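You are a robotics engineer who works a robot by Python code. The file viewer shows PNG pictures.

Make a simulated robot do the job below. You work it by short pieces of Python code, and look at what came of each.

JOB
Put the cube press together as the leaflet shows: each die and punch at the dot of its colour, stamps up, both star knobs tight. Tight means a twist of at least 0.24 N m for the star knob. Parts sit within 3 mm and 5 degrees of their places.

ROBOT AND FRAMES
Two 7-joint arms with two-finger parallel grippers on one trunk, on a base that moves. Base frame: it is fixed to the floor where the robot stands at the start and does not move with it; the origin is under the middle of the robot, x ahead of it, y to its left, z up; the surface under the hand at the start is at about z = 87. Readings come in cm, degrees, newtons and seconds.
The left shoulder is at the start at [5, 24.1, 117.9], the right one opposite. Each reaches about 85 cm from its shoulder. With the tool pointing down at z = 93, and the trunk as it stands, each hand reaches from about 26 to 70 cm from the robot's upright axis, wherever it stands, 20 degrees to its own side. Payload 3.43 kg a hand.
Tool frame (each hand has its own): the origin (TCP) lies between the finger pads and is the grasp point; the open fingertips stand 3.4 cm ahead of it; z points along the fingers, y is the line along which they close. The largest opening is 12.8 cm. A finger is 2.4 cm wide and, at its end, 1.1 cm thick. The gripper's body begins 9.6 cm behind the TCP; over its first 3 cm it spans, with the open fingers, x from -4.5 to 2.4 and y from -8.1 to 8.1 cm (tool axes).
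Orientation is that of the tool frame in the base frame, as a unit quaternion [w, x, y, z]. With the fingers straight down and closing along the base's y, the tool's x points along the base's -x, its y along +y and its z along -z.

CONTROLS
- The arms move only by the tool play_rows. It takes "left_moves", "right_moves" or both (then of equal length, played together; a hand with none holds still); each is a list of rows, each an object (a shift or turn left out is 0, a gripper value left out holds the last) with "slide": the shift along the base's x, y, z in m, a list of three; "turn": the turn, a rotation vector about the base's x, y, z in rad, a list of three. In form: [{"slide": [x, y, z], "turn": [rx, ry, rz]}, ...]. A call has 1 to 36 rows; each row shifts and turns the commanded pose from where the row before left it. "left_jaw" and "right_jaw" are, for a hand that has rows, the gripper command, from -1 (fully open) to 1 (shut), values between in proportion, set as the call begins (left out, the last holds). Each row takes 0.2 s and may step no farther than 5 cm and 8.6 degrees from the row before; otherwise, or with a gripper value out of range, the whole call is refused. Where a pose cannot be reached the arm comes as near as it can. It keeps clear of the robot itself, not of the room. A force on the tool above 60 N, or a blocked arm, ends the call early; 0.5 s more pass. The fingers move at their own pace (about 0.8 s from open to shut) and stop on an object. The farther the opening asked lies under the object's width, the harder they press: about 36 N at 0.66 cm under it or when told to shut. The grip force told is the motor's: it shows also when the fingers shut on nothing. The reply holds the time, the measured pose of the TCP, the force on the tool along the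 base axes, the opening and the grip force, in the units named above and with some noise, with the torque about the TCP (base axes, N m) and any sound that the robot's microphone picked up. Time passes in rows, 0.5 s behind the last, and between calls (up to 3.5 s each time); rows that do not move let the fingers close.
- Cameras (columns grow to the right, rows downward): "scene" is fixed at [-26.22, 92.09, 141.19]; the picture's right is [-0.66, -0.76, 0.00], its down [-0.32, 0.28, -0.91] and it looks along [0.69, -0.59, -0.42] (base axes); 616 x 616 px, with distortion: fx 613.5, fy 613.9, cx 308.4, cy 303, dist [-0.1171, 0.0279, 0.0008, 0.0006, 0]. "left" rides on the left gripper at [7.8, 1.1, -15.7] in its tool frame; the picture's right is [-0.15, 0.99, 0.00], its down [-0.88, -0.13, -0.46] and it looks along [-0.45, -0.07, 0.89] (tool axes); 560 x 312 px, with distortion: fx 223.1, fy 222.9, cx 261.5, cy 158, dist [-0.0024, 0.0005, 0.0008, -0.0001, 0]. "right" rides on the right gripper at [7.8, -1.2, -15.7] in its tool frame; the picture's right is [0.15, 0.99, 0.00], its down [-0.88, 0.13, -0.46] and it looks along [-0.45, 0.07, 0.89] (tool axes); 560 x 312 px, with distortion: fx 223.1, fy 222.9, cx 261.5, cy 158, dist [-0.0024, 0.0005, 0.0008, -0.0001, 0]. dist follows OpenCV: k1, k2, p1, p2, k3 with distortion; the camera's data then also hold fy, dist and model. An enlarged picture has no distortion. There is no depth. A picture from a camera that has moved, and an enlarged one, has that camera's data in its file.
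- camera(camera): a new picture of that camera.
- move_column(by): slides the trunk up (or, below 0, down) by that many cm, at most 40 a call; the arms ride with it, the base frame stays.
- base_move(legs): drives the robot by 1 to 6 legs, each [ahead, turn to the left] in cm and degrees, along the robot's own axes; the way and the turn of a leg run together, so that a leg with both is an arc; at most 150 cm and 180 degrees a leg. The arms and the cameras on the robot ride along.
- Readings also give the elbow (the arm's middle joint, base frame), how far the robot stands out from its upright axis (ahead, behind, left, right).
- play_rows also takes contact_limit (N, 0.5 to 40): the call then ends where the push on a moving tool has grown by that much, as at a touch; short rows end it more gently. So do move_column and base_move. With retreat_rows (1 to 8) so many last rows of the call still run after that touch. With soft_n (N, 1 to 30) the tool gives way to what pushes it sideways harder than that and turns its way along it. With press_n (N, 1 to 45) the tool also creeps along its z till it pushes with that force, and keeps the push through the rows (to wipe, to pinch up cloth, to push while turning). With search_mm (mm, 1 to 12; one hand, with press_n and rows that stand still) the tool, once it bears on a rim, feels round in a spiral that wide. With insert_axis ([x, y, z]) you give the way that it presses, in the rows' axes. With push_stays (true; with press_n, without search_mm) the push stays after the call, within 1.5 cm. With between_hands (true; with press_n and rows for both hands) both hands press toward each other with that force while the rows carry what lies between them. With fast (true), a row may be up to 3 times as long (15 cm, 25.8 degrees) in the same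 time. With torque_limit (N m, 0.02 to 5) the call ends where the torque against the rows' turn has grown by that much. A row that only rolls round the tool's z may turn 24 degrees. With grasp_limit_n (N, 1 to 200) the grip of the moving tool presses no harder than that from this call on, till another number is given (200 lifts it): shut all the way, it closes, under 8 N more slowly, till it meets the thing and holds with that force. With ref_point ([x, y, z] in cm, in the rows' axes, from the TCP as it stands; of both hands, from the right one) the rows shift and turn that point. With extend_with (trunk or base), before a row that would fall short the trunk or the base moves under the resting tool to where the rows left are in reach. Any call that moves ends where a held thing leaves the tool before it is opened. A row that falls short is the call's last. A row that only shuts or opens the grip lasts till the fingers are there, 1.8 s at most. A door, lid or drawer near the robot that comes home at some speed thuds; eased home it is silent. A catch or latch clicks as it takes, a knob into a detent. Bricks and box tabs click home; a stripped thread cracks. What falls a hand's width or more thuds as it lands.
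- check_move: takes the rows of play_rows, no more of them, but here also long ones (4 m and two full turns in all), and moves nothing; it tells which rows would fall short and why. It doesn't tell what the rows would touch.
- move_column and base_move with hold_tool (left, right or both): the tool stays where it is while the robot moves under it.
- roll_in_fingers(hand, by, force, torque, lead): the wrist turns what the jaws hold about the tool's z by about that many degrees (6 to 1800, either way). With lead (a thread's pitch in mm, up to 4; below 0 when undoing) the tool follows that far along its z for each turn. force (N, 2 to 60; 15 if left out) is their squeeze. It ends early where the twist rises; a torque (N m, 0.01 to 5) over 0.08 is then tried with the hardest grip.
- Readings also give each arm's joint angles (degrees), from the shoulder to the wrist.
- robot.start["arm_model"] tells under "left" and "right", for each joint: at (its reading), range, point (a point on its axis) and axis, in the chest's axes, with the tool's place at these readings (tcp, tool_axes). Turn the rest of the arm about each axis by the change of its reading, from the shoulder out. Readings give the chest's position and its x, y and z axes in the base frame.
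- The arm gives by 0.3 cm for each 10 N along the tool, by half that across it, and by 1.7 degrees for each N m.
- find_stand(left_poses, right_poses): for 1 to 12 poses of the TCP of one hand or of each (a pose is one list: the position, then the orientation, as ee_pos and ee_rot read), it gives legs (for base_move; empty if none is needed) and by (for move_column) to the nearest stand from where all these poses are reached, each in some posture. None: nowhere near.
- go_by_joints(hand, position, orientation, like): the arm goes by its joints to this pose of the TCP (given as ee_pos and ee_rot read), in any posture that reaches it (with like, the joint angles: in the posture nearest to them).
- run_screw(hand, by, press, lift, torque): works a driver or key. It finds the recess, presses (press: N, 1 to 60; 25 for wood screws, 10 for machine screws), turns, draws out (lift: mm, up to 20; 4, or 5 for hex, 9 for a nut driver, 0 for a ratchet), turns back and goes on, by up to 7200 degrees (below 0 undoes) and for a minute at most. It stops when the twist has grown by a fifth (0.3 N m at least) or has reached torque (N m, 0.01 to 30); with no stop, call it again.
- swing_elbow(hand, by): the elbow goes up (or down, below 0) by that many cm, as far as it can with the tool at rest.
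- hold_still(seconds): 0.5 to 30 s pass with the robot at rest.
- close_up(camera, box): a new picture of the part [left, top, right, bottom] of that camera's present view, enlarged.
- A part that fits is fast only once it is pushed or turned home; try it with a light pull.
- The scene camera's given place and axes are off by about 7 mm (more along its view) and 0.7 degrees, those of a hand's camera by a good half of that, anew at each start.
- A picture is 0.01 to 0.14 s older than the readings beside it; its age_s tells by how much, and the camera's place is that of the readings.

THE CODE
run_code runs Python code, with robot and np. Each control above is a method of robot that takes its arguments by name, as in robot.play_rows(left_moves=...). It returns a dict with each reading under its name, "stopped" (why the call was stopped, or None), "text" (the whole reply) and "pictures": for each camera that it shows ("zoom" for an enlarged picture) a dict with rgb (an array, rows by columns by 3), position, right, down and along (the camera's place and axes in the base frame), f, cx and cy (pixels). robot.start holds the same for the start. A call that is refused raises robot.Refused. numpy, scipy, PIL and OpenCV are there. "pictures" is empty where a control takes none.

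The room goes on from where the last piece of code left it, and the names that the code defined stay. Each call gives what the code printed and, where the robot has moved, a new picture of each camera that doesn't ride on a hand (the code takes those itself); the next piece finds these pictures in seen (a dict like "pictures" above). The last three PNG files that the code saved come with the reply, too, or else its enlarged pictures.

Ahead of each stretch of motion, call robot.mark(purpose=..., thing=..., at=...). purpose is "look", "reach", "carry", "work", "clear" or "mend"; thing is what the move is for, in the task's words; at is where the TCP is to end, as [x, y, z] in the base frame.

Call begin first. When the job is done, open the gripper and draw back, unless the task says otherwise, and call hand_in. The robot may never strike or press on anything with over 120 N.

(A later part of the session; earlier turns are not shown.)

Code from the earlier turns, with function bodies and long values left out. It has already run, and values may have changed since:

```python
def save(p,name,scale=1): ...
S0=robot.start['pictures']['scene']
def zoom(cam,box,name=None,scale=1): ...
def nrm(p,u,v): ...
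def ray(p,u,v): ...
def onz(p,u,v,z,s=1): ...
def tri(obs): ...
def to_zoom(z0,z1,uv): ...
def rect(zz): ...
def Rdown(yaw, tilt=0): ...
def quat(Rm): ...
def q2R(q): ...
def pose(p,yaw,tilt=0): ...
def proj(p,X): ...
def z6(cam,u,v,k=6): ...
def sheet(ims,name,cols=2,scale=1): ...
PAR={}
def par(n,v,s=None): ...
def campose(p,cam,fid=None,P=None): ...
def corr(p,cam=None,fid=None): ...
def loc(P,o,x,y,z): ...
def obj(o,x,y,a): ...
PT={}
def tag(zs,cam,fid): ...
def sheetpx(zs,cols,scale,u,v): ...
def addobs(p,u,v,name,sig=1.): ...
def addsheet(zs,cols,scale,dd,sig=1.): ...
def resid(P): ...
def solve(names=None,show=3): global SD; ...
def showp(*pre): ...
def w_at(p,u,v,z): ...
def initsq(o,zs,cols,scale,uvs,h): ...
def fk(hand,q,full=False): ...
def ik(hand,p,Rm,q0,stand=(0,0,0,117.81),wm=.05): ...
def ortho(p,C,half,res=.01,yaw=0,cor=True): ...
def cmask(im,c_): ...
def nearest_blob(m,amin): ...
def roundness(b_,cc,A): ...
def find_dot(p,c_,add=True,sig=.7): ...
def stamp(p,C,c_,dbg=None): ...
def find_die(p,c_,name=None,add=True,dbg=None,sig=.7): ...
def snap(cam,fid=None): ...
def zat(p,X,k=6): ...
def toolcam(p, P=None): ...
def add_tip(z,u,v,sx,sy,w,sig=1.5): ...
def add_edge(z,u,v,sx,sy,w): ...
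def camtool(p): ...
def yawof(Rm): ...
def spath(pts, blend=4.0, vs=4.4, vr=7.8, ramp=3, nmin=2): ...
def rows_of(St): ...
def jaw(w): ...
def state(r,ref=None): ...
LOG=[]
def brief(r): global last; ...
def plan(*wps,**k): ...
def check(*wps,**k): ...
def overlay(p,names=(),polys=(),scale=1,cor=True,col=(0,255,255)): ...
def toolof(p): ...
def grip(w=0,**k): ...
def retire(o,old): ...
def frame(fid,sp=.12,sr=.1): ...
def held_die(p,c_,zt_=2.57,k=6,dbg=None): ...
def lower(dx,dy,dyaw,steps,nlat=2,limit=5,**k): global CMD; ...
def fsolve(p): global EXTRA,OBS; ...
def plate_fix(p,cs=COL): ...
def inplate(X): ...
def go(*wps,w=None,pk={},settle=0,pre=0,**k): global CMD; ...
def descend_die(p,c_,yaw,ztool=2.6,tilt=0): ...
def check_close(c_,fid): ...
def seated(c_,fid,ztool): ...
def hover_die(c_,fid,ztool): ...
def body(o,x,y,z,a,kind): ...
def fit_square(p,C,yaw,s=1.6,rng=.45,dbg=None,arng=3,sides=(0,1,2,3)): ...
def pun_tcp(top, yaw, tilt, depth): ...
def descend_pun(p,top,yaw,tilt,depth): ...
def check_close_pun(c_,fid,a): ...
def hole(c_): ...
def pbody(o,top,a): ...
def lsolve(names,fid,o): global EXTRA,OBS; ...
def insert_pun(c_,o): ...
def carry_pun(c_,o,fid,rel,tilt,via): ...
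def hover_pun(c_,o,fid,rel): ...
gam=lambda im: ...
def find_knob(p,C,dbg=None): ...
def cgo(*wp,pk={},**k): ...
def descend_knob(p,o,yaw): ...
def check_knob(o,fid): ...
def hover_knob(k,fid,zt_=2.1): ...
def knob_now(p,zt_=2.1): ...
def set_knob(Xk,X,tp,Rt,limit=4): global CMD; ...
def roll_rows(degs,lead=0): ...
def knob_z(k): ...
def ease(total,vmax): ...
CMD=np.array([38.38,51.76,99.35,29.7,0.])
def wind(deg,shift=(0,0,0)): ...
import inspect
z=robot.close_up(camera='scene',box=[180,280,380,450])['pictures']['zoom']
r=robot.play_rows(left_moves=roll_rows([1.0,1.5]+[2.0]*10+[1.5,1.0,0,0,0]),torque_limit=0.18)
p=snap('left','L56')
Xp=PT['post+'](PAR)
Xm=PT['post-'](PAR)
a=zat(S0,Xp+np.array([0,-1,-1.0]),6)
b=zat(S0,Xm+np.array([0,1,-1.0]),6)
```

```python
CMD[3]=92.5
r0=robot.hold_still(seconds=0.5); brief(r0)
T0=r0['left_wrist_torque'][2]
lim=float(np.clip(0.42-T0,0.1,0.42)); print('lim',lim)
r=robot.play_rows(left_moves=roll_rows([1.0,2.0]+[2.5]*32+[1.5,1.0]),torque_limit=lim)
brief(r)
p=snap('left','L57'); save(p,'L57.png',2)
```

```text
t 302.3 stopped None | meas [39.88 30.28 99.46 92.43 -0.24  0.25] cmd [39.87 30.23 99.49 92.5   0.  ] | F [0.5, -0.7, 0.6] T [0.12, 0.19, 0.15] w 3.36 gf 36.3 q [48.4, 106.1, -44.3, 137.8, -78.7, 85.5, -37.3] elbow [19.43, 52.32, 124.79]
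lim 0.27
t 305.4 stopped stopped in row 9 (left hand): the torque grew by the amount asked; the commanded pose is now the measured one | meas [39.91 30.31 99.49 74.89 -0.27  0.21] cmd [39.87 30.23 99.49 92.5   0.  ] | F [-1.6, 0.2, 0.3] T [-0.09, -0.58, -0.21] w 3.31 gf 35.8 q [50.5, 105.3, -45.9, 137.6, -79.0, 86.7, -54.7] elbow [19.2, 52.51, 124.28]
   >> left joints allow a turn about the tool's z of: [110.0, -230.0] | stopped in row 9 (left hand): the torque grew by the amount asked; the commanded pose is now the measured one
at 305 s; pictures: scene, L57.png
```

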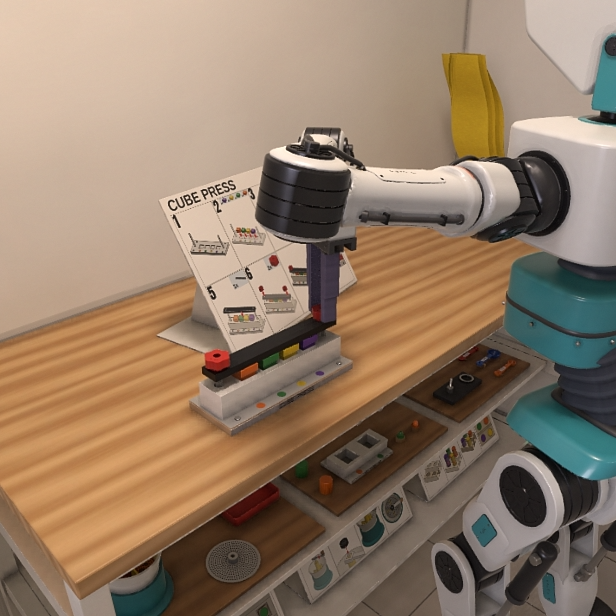

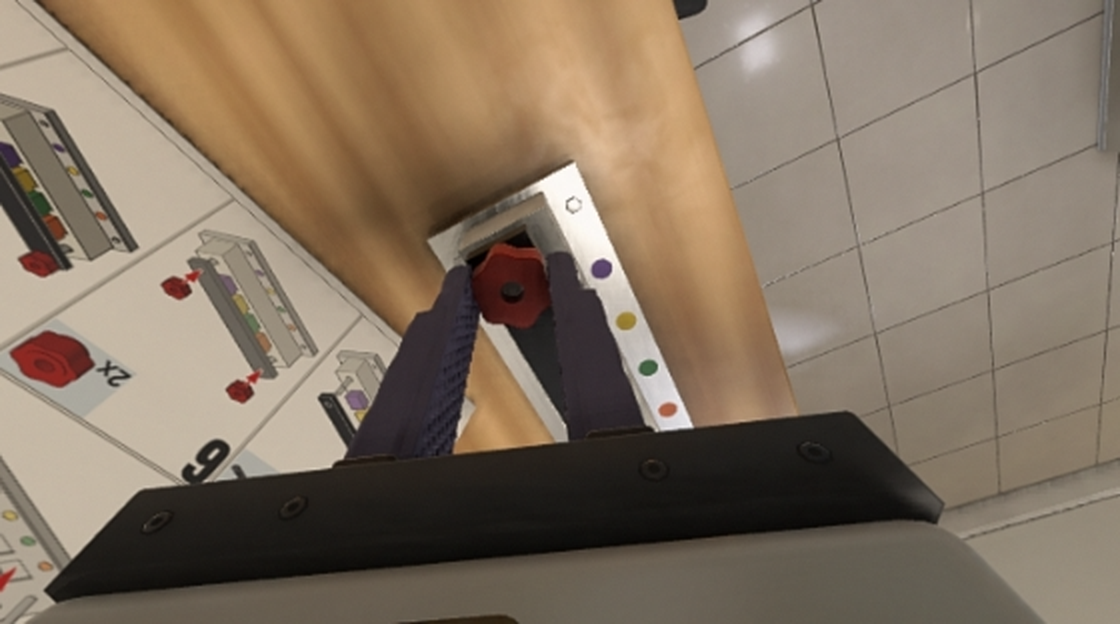

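```python
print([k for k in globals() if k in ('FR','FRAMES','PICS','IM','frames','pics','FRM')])
f=frame; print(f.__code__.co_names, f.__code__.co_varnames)
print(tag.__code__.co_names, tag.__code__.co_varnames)
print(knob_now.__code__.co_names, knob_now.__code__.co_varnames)
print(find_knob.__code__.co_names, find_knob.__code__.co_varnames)
z=robot.close_up(camera='left',box=[216,108,296,178])['pictures']['zoom']; save(z,'zk.png')
```

```text
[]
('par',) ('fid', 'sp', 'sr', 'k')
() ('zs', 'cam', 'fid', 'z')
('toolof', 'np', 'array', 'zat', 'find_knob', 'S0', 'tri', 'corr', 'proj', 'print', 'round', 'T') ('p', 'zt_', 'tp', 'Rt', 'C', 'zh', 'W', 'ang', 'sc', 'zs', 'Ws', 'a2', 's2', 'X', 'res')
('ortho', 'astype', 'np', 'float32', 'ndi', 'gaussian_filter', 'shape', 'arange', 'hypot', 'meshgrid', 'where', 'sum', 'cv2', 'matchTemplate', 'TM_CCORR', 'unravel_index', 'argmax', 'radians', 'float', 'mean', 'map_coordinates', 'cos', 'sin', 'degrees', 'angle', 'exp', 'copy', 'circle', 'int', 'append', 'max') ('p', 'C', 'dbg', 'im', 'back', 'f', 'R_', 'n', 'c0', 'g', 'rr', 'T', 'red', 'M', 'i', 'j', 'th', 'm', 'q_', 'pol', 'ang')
at 305 s; pictures: zk.png
```

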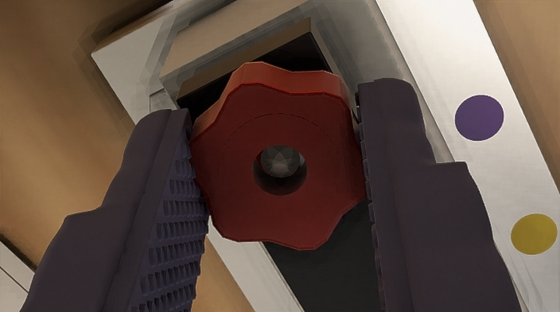

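```python
CMD[:4]=[39.91,30.31,99.49,74.9]
za=robot.close_up(camera='left',box=[216,108,296,178])['pictures']['zoom']
T0=-0.18
r=robot.play_rows(left_moves=roll_rows([0.75]*8),torque_limit=0.72)
brief(r)
zb=robot.close_up(camera='left',box=[216,108,296,178])['pictures']['zoom']
sheet([za,zb],'zk.png',2)
```

```text
t 308.1 stopped None | meas [39.9  30.32 99.48 70.05 -0.41  0.01] cmd [39.91 30.31 99.49 74.9   0.  ] | F [4.0, -0.9, 0.5] T [0.04, 0.23, 0.49] w 3.3 gf 35.7 q [50.7, 105.7, -46.1, 137.9, -79.0, 86.2, -59.6] elbow [19.3, 52.4, 124.58]
   >> left joints allow a turn about the tool's z of: [110.0, -230.0]
at 308 s; pictures: scene, zk.png
```

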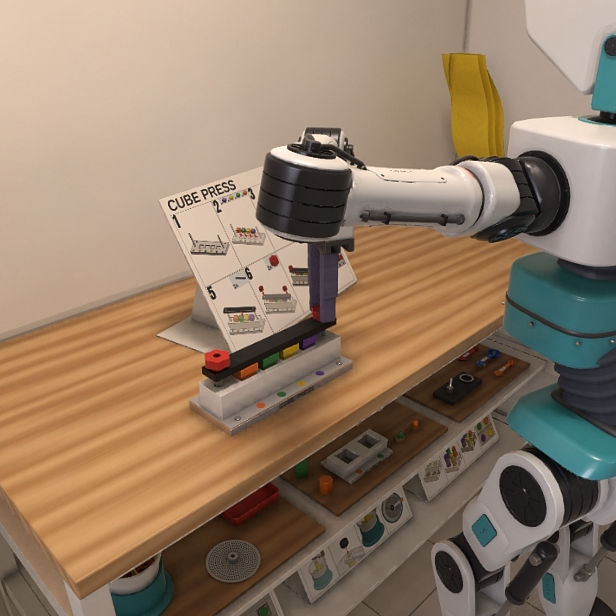

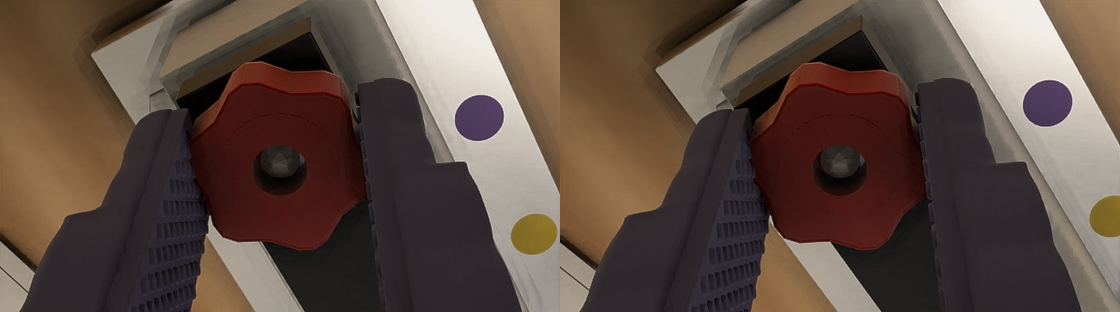

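```python
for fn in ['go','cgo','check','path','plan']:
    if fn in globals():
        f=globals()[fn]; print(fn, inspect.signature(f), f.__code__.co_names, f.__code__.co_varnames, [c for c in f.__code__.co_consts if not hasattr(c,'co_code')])
print('k+',knob_z('+')); print('k-',knob_z('-'))
Xp=PT['post+'](PAR)
zs=zat(S0,Xp+np.array([0,0,0.0]),6)
dbg=[]
print(find_knob(zs,np.r_[Xp[:2],97.25],dbg))
if dbg: 
    from PIL import Image
    Image.fromarray(np.asarray(dbg[0]).astype('uint8')).save('dbg.png')
```

```text
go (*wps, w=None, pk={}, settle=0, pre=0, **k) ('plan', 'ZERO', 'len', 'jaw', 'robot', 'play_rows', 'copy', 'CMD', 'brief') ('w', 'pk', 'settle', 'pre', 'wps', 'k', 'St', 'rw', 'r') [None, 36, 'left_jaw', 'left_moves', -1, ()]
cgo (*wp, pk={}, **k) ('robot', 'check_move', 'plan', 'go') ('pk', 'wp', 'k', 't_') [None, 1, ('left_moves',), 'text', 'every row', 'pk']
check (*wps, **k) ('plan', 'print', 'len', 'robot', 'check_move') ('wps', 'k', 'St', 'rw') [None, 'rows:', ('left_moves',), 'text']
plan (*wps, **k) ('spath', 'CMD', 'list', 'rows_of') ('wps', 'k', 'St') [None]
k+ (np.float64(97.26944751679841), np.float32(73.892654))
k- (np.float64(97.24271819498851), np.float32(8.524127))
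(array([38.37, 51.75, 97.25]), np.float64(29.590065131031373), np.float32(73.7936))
at 308 s; pictures: dbg.png
```

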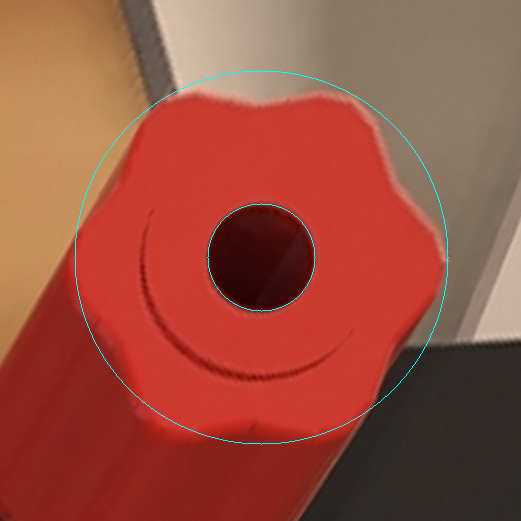

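```python
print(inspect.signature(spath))
CMD[:]=[39.9,30.32,99.48,69.0,0]
wps=[[39.9,30.32,103.7,72,0],[38.38,51.79,103.7,149.7,0],[38.38,51.79,99.42,149.7,0]]
St,rw=plan(*wps,blend=1.5)
print(np.round(np.array(St),2))
check(*wps,blend=1.5)
print([ (round(l[0],1), np.round(l[-1],2)) if False else None for l in []])
print(LOG[-1].keys() if isinstance(LOG[-1],dict) else type(LOG[-1]))
```

```text
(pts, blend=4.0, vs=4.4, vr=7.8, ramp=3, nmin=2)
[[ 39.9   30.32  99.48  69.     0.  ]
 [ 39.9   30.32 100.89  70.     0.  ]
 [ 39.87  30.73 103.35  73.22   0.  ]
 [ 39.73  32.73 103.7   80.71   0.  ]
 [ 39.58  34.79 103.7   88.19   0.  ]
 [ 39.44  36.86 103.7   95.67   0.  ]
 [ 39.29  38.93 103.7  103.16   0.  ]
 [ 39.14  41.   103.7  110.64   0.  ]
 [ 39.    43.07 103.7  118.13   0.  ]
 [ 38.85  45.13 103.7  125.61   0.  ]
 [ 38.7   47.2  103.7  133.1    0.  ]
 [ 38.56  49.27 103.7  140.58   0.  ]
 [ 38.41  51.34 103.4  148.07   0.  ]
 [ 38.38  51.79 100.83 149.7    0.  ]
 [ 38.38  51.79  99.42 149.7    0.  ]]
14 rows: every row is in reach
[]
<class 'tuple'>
at 308 s; pictures: scene
```

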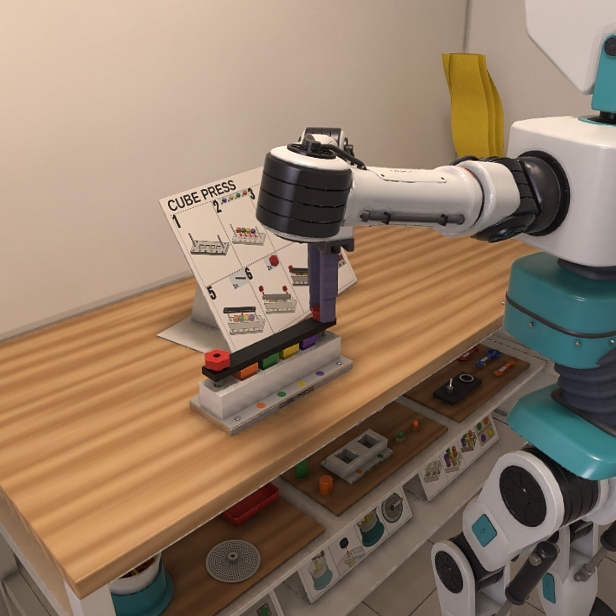

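```python
CMD[:]=[39.9,30.32,99.48,68.9,0]
robot.mark(purpose='clear',thing='star knob',at=[39.9,30.32,103.7])
r=grip(5.6)
assert r['left_gripper_width']>4.6, 'not open yet'
robot.mark(purpose='reach',thing='star knob',at=[38.38,51.79,99.42])
r=cgo([39.9,30.32,103.7,71,0],[38.38,51.79,103.7,149.7,0],[38.38,51.79,102.0,149.7,0],pk=dict(blend=1.2))
p=snap('left','L58'); save(p,'L58.png',2)
print(knob_now(p))
print('k+',knob_z('+')); print('k-',knob_z('-'))
```

```text
t 310.5 stopped None | meas [39.84 30.19 99.34 69.22 -0.09  0.48] cmd [39.9  30.32 99.48 68.9   0.  ] | F [0.2, 0.0, -1.2] T [0.0, 0.0, 0.02] w 5.59 gf 0.0 q [50.4, 105.0, -45.9, 137.6, -79.2, 87.0, -60.1] elbow [19.32, 51.9, 124.42]
   >> left joints allow a turn about the tool's z of: [110.0, -230.0]
t 313.7 stopped None | meas [ 38.25  51.78 101.75 150.34  -0.37   0.5 ] cmd [ 38.38  51.79 102.   149.7    0.  ] | F [0.0, 0.6, 0.0] T [-0.01, 0.0, 0.0] w 5.59 gf 0.2 q [53.8, 128.9, -64.5, 110.8, -70.2, 78.7, -30.3] elbow [8.74, 49.94, 130.83]
   >> left joints allow a turn about the tool's z of: [140.0, -220.0]
knob hand [39.03 51.22 99.75] -26.2 22 scene [37.73 51.24 99.75] 1 tri [38.7  51.05 99.28] [0.35 0.35] in tool [0.63 0.38 2.58] tool [ 38.33  51.72 101.85] [  0.18  -0.62 -57.3 ]
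(array([39.03, 51.22, 99.75]), array([38.7 , 51.05, 99.28]), array([ 38.33,  51.72, 101.85]), array([[ 0.87, -0.5 ,  0.  ],
       [-0.5 , -0.87, -0.01],
       [ 0.01,  0.01, -1.  ]]))
k+ (np.float64(97.27245515333234), np.float32(21.35691))
k- (np.float64(97.25345433307886), np.float32(61.992733))
at 314 s; pictures: scene, L58.png
```

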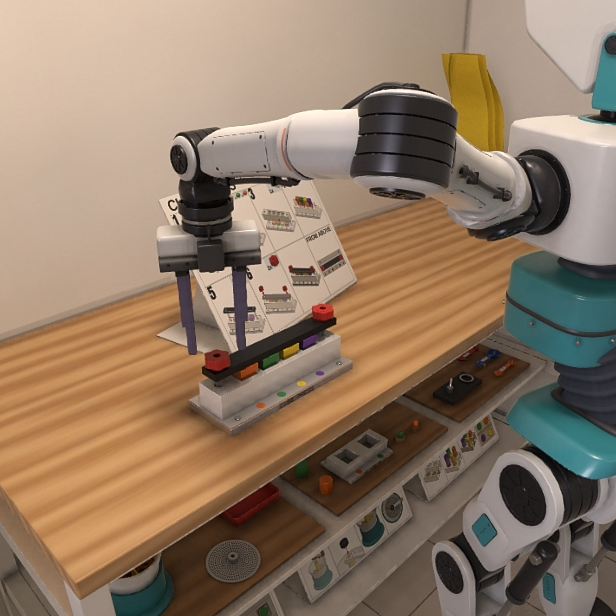

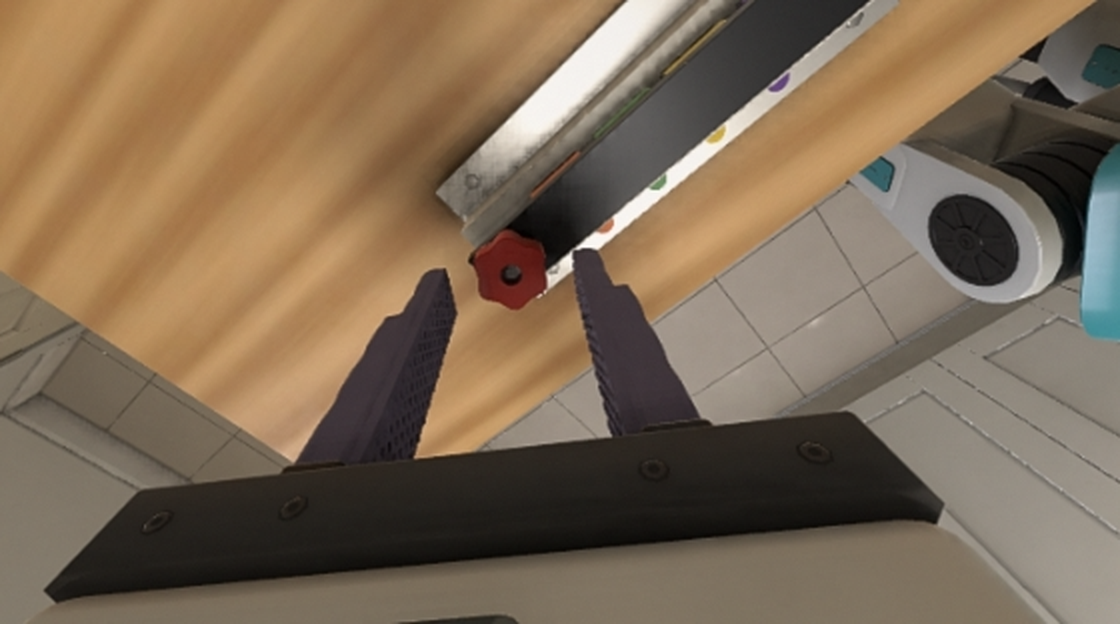

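```python
Xk=np.array([38.36,51.76,97.27])
zh=zat(p,Xk,6)
print(find_knob(zh,Xk))
r=cgo([38.46,51.80,99.62,149.3,0],pk=dict(vs=1.2))
assert r['stopped'] is None and np.linalg.norm(r['left_force'])<4
r=grip(0)
p=snap('left','L59')
za=robot.close_up(camera='left',box=[216,108,296,178])['pictures']['zoom']
sheet([za,zat(S0,Xk+np.array([0,-1,-1.5]),6)],'zk.png',2)
```

```text
(array([38.37, 51.82, 97.27]), np.float64(29.415850342992165), np.float32(44.06076))
t 314.8 stopped None | meas [ 38.54  51.89  99.42 149.62  -0.26   0.52] cmd [ 38.46  51.8   99.62 149.3    0.  ] | F [0.0, 0.0, 0.7] T [-0.02, -0.02, 0.01] w 5.59 gf 0.1 q [53.6, 127.7, -68.2, 111.1, -72.0, 74.9, -30.6] elbow [9.04, 50.08, 129.8]
   >> left joints allow a turn about the tool's z of: [140.0, -230.0]
t 315.8 stopped None | meas [ 38.52  51.85  99.42 149.62  -0.26   0.52] cmd [ 38.46  51.8   99.62 149.3    0.  ] | F [0.0, -1.1, -0.6] T [0.16, 0.07, 0.05] w 3.36 gf 36.0 q [53.6, 127.7, -68.2, 111.2, -71.9, 74.9, -30.6] elbow [9.04, 50.08, 129.8]
   >> left joints allow a turn about the tool's z of: [140.0, -230.0]
at 316 s; pictures: scene, zk.png
```

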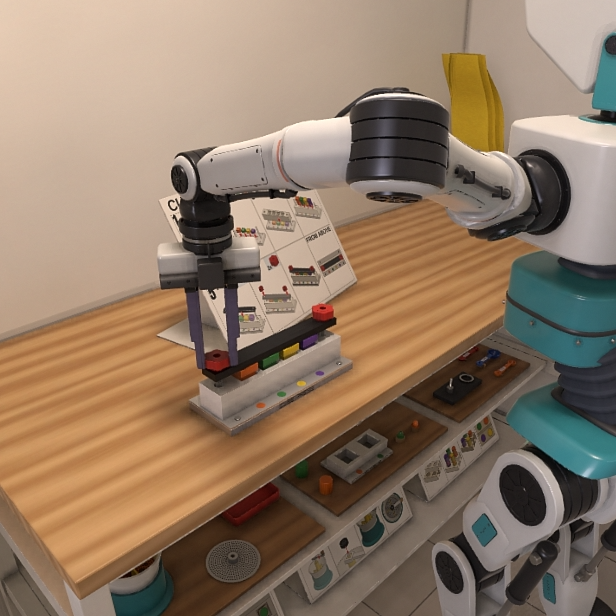

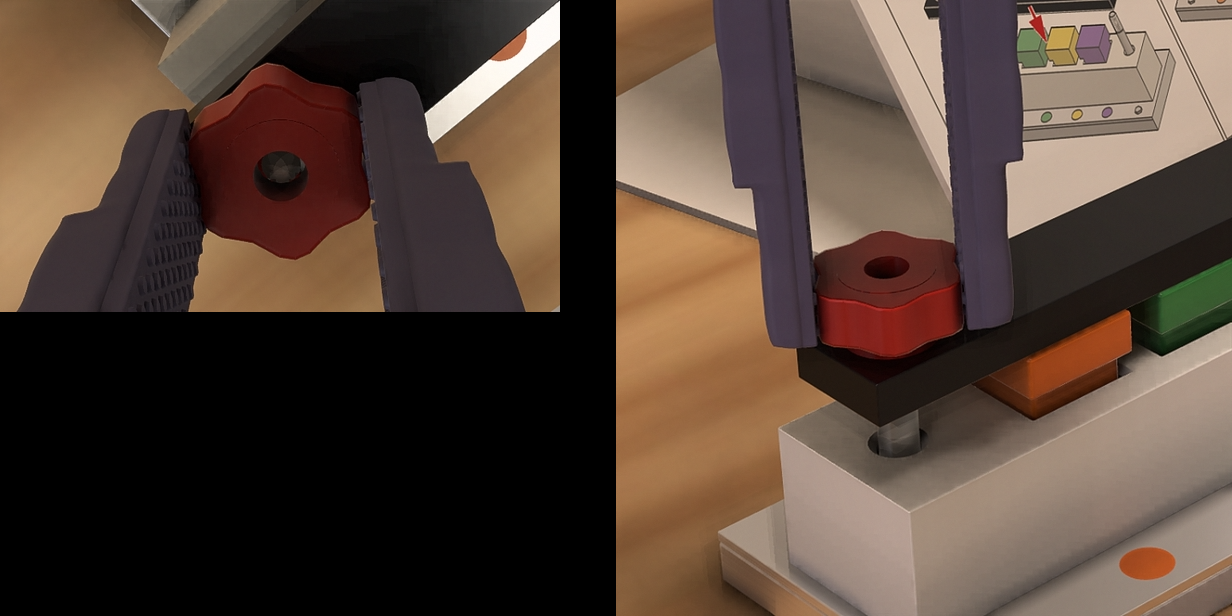

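```python
robot.mark(purpose='work',thing='star knob',at=[38.5,51.85,99.42])
degs=[1.0,2.0]+[2.5]*22+[2.0,1.0]
r=robot.play_rows(left_moves=roll_rows(degs),torque_limit=0.45)
CMD[3]-=sum(degs)
brief(r)
zb=robot.close_up(camera='left',box=[216,108,296,178])['pictures']['zoom']
sheet([za,zb],'zk.png',2)
```

```text
t 318.7 stopped stopped in row 9 (left hand): the torque grew by the amount asked; the commanded pose is now the measured one | meas [ 38.46  51.75  99.46 134.97  -0.15   0.06] cmd [38.46 51.8  99.62 88.3   0.  ] | F [-2.2, -1.0, -0.6] T [0.38, -0.37, -0.38] w 3.32 gf 35.9 q [55.7, 127.2, -68.6, 111.5, -73.4, 76.5, -44.2] elbow [8.79, 50.31, 129.35]
   >> left joints allow a turn about the tool's z of: [130.0, -250.0] | stopped in row 9 (left hand): the torque grew by the amount asked; the commanded pose is now the measured one
at 319 s; pictures: scene, zk.png
```

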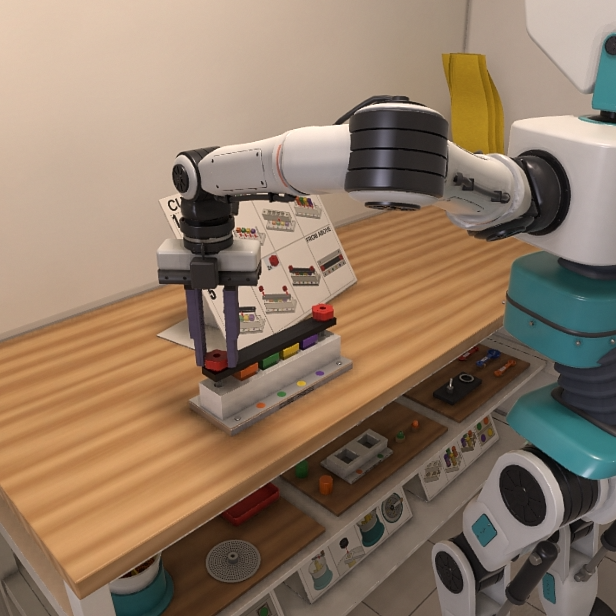

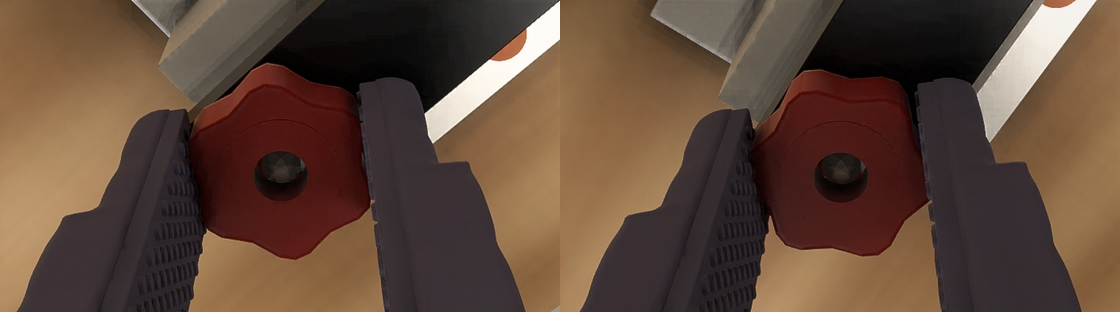

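```python
p=snap('left','L60')
zh=zat(p,Xk,6); d1=[]
print('hand',find_knob(zh,Xk,d1))
zs=zat(S0,Xk,6); d2=[]
print('scene',find_knob(zs,Xk,d2))
print('k+',knob_z('+')); print('k-',knob_z('-'))
Xm_=np.array([39.82,30.22,97.25]); d3=[]
print('k2',find_knob(zat(S0,Xm_,6),Xm_,d3))
Image.fromarray(np.hstack([np.asarray(d[0]).astype('uint8') for d in (d1,d2,d3)])).save('dbg.png')
a=zat(S0,Xk+np.array([0.3,-4,-3]),6); b=zat(S0,Xm_+np.array([-0.3,4,-3]),6)
sheet([a,b],'z2.png',2)
```

```text
hand (array([38.3 , 51.73, 97.27]), np.float64(29.003204793719412), np.float32(30.383297))
scene (array([38.35, 51.76, 97.27]), np.float64(13.44146509904962), np.float32(10.80112))
k+ (np.float64(97.27247238980297), np.float32(11.6930065))
k- (np.float64(97.25345433307886), np.float32(61.866486))
k2 (array([39.82, 30.22, 97.25]), np.float64(24.28004002438332), np.float32(61.887268))
at 319 s; pictures: dbg.png, z2.png
```

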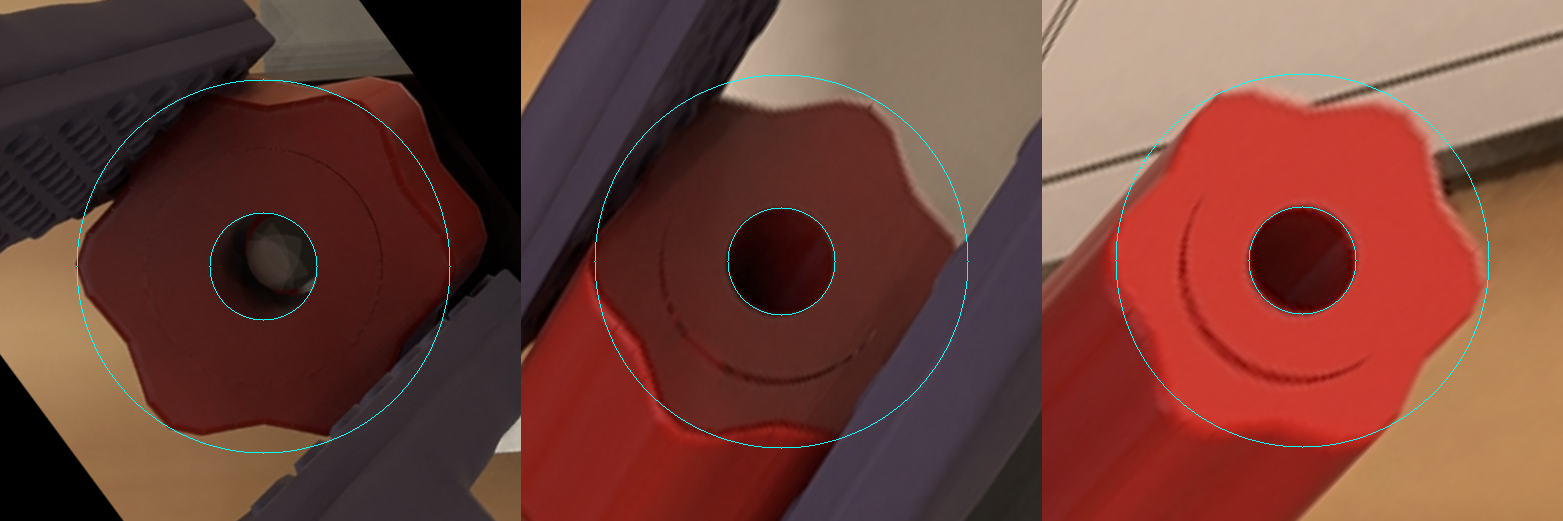

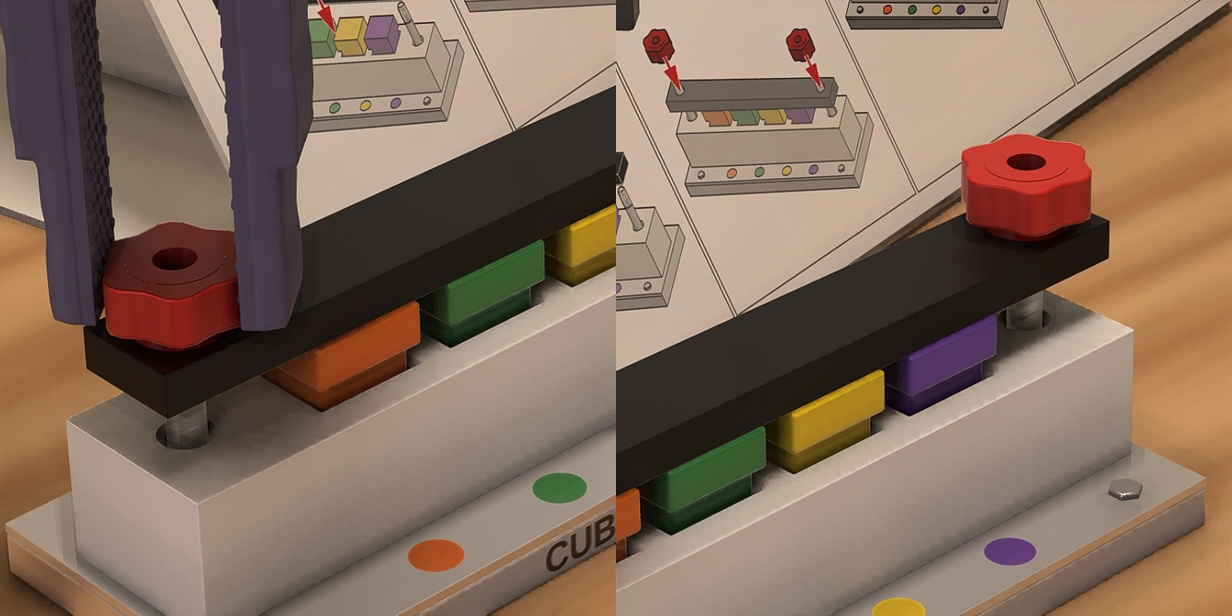

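```python
CMD[:]=[38.46,51.75,99.46,134.97,0]
degs=[0.45]*7
r=robot.play_rows(left_moves=roll_rows(degs),torque_limit=0.88)
CMD[3]-=sum(degs)
brief(r)
p=snap('left','L61')
print('hand',find_knob(zat(p,Xk,6),Xk))
zc=robot.close_up(camera='left',box=[216,108,296,178])['pictures']['zoom']
sheet([zb,zc],'zk.png',2)
```

```text
t 320.9 stopped None | meas [ 38.44  51.76  99.45 133.74  -0.26   0.02] cmd [ 38.46  51.75  99.46 131.82   0.  ] | F [0.6, 0.5, 0.5] T [-0.24, 0.28, 0.48] w 3.32 gf 35.3 q [55.8, 127.2, -68.7, 111.6, -73.5, 76.4, -45.4] elbow [8.97, 50.3, 129.54]
   >> left joints allow a turn about the tool's z of: [120.0, -250.0]
hand (array([38.43, 51.68, 97.27]), np.float64(29.0639390373793), np.float32(27.829206))
at 321 s; pictures: scene, zk.png
```

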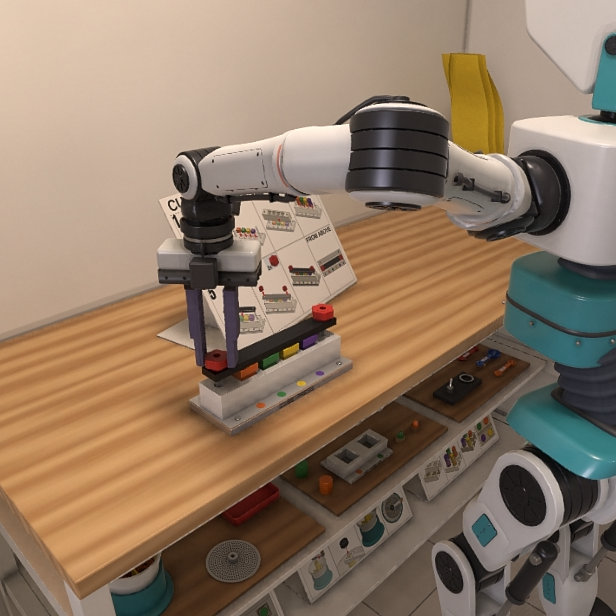

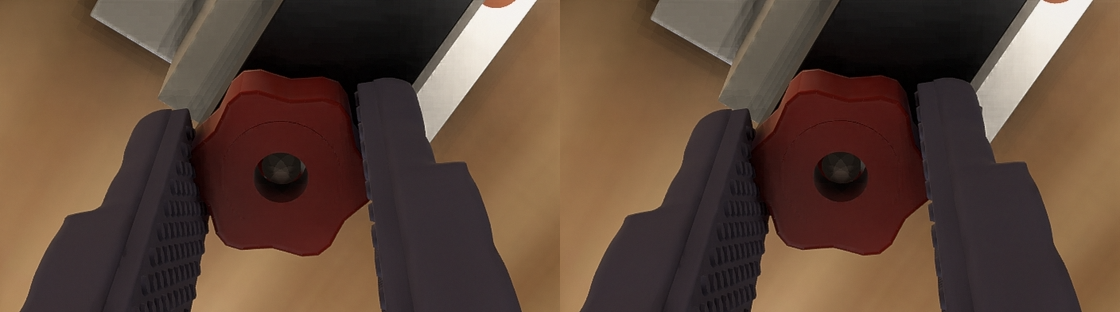

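```python
robot.mark(purpose='clear',thing='star knob',at=[32.5,55.0,111.0])
wps=[[38.46,51.75,105.5,131.8,0],[32.5,55.0,111.0,131.8,0]]
check(*wps,blend=2.5)
r=grip(5.6)
assert r['left_gripper_width']>4.6
r=cgo(*wps,pk=dict(blend=2.5,vs=3.5),w=12.8)
p=snap('left','L62'); save(p,'L62.png',2)
z=robot.close_up(camera='scene',box=[180,280,380,450])['pictures']['zoom']
save(z,'z_all.png',1.5)
```

```text
6 rows: every row is in reach
t 321.7 stopped None | meas [ 38.44  51.76  99.46 132.87  -0.26   0.01] cmd [ 38.46  51.75  99.46 131.82   0.  ] | F [0.0, -0.5, -0.8] T [-0.01, 0.04, 0.01] w 5.59 gf 0.1 q [55.9, 127.2, -68.7, 111.6, -73.5, 76.5, -46.4] elbow [9.12, 50.44, 129.44]
   >> left joints allow a turn about the tool's z of: [120.0, -250.0]
t 323.6 stopped None | meas [ 32.38  55.06 110.94 132.72  -0.31  -0.14] cmd [ 32.5  55.  111.  131.8   0. ] | F [0.0, -0.5, -0.7] T [-0.02, 0.02, -0.02] w 12.77 gf 0.0 q [59.4, 139.0, -57.1, 105.6, -64.8, 94.2, -58.5] elbow [3.34, 47.44, 131.62]
   >> left joints allow a turn about the tool's z of: [120.0, -230.0]
at 324 s; pictures: scene, L62.png, z_all.png
```

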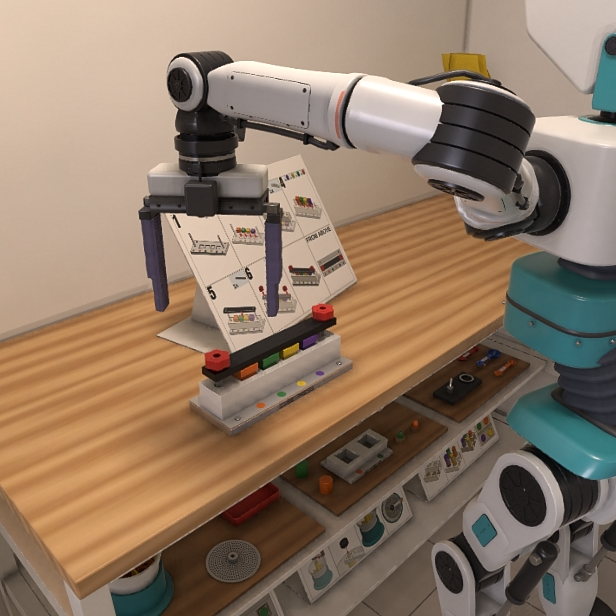

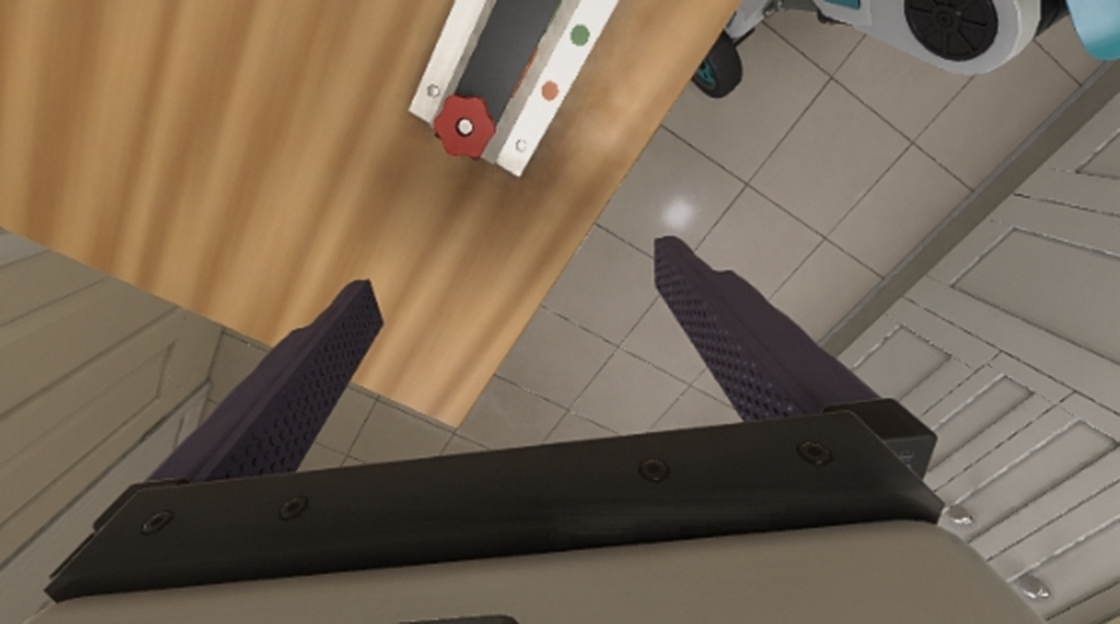

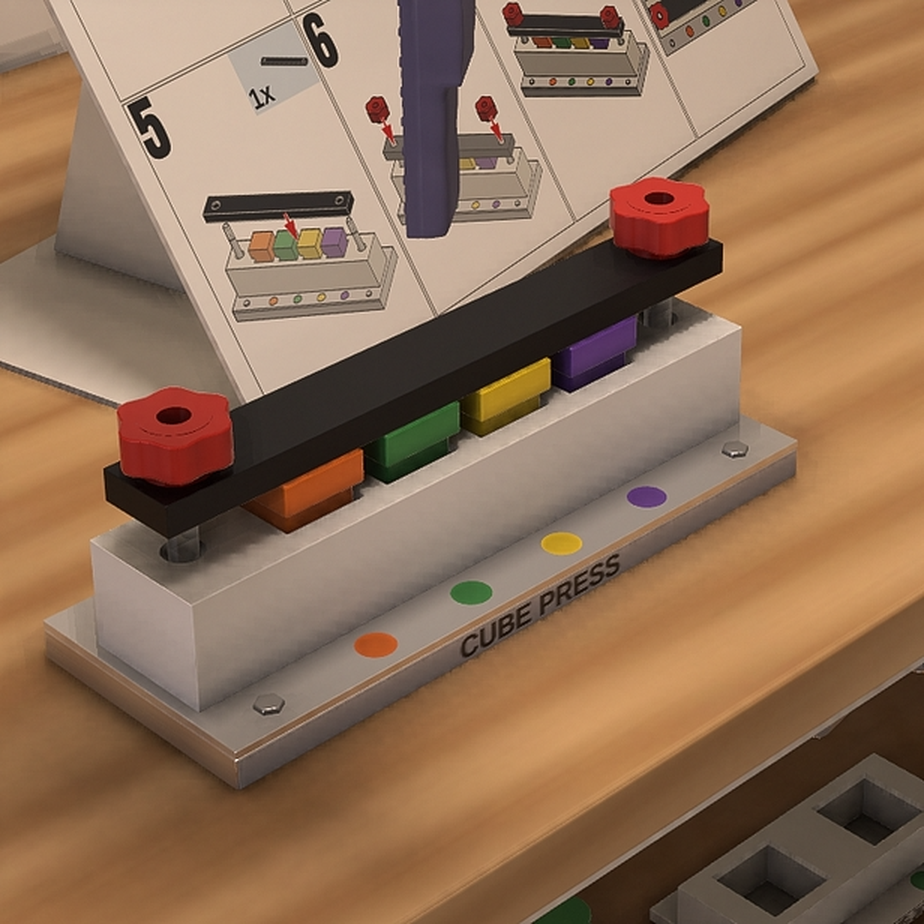

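```python
print('k+',knob_z('+'),find_knob(zat(S0,Xk,6),Xk)); print('k-',knob_z('-'),find_knob(zat(S0,Xm_,6),Xm_))
a=robot.close_up(camera='scene',box=[275,215,365,305])['pictures']['zoom']
b=zat(S0,(Xk+Xm_)/2+np.array([0,0,-4]),4)
sheet([a,b],'fin.png',2)
```

```text
k+ (np.float64(97.26944751679841), np.float32(53.644978)) (array([38.35, 51.77, 97.27]), np.float64(29.412437033665576), np.float32(53.203796))
k- (np.float64(97.25345433307886), np.float32(62.082718)) (array([39.82, 30.22, 97.25]), np.float64(24.30131953628549), np.float32(62.2269))
at 324 s; pictures: fin.png
```

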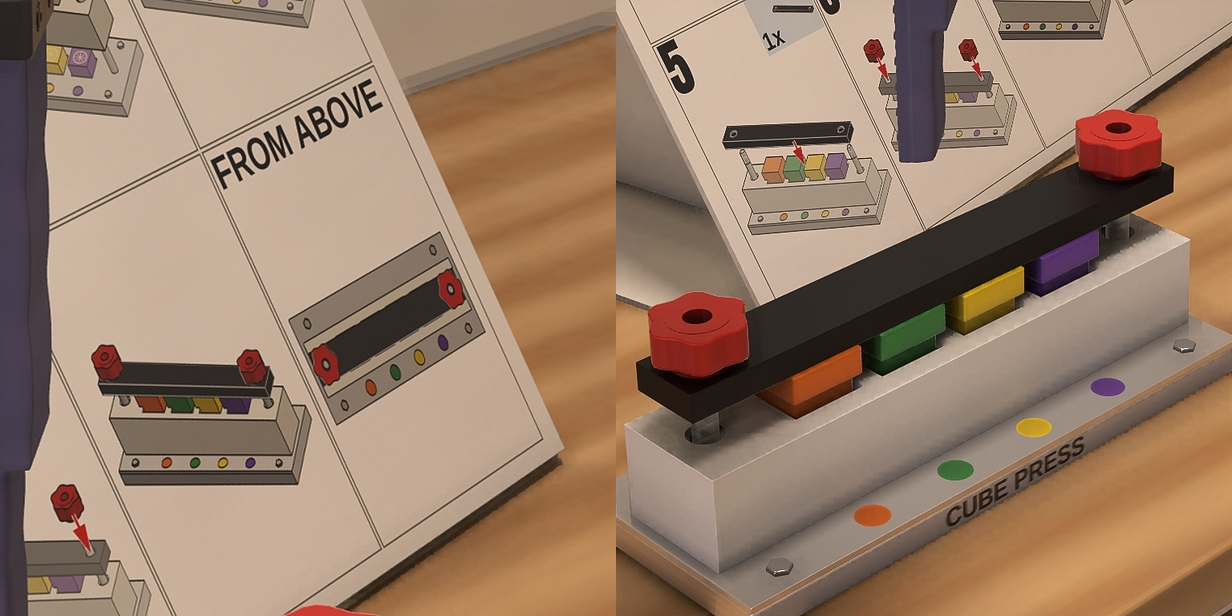

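Request:
hand_in()

```text
Handed in.
```

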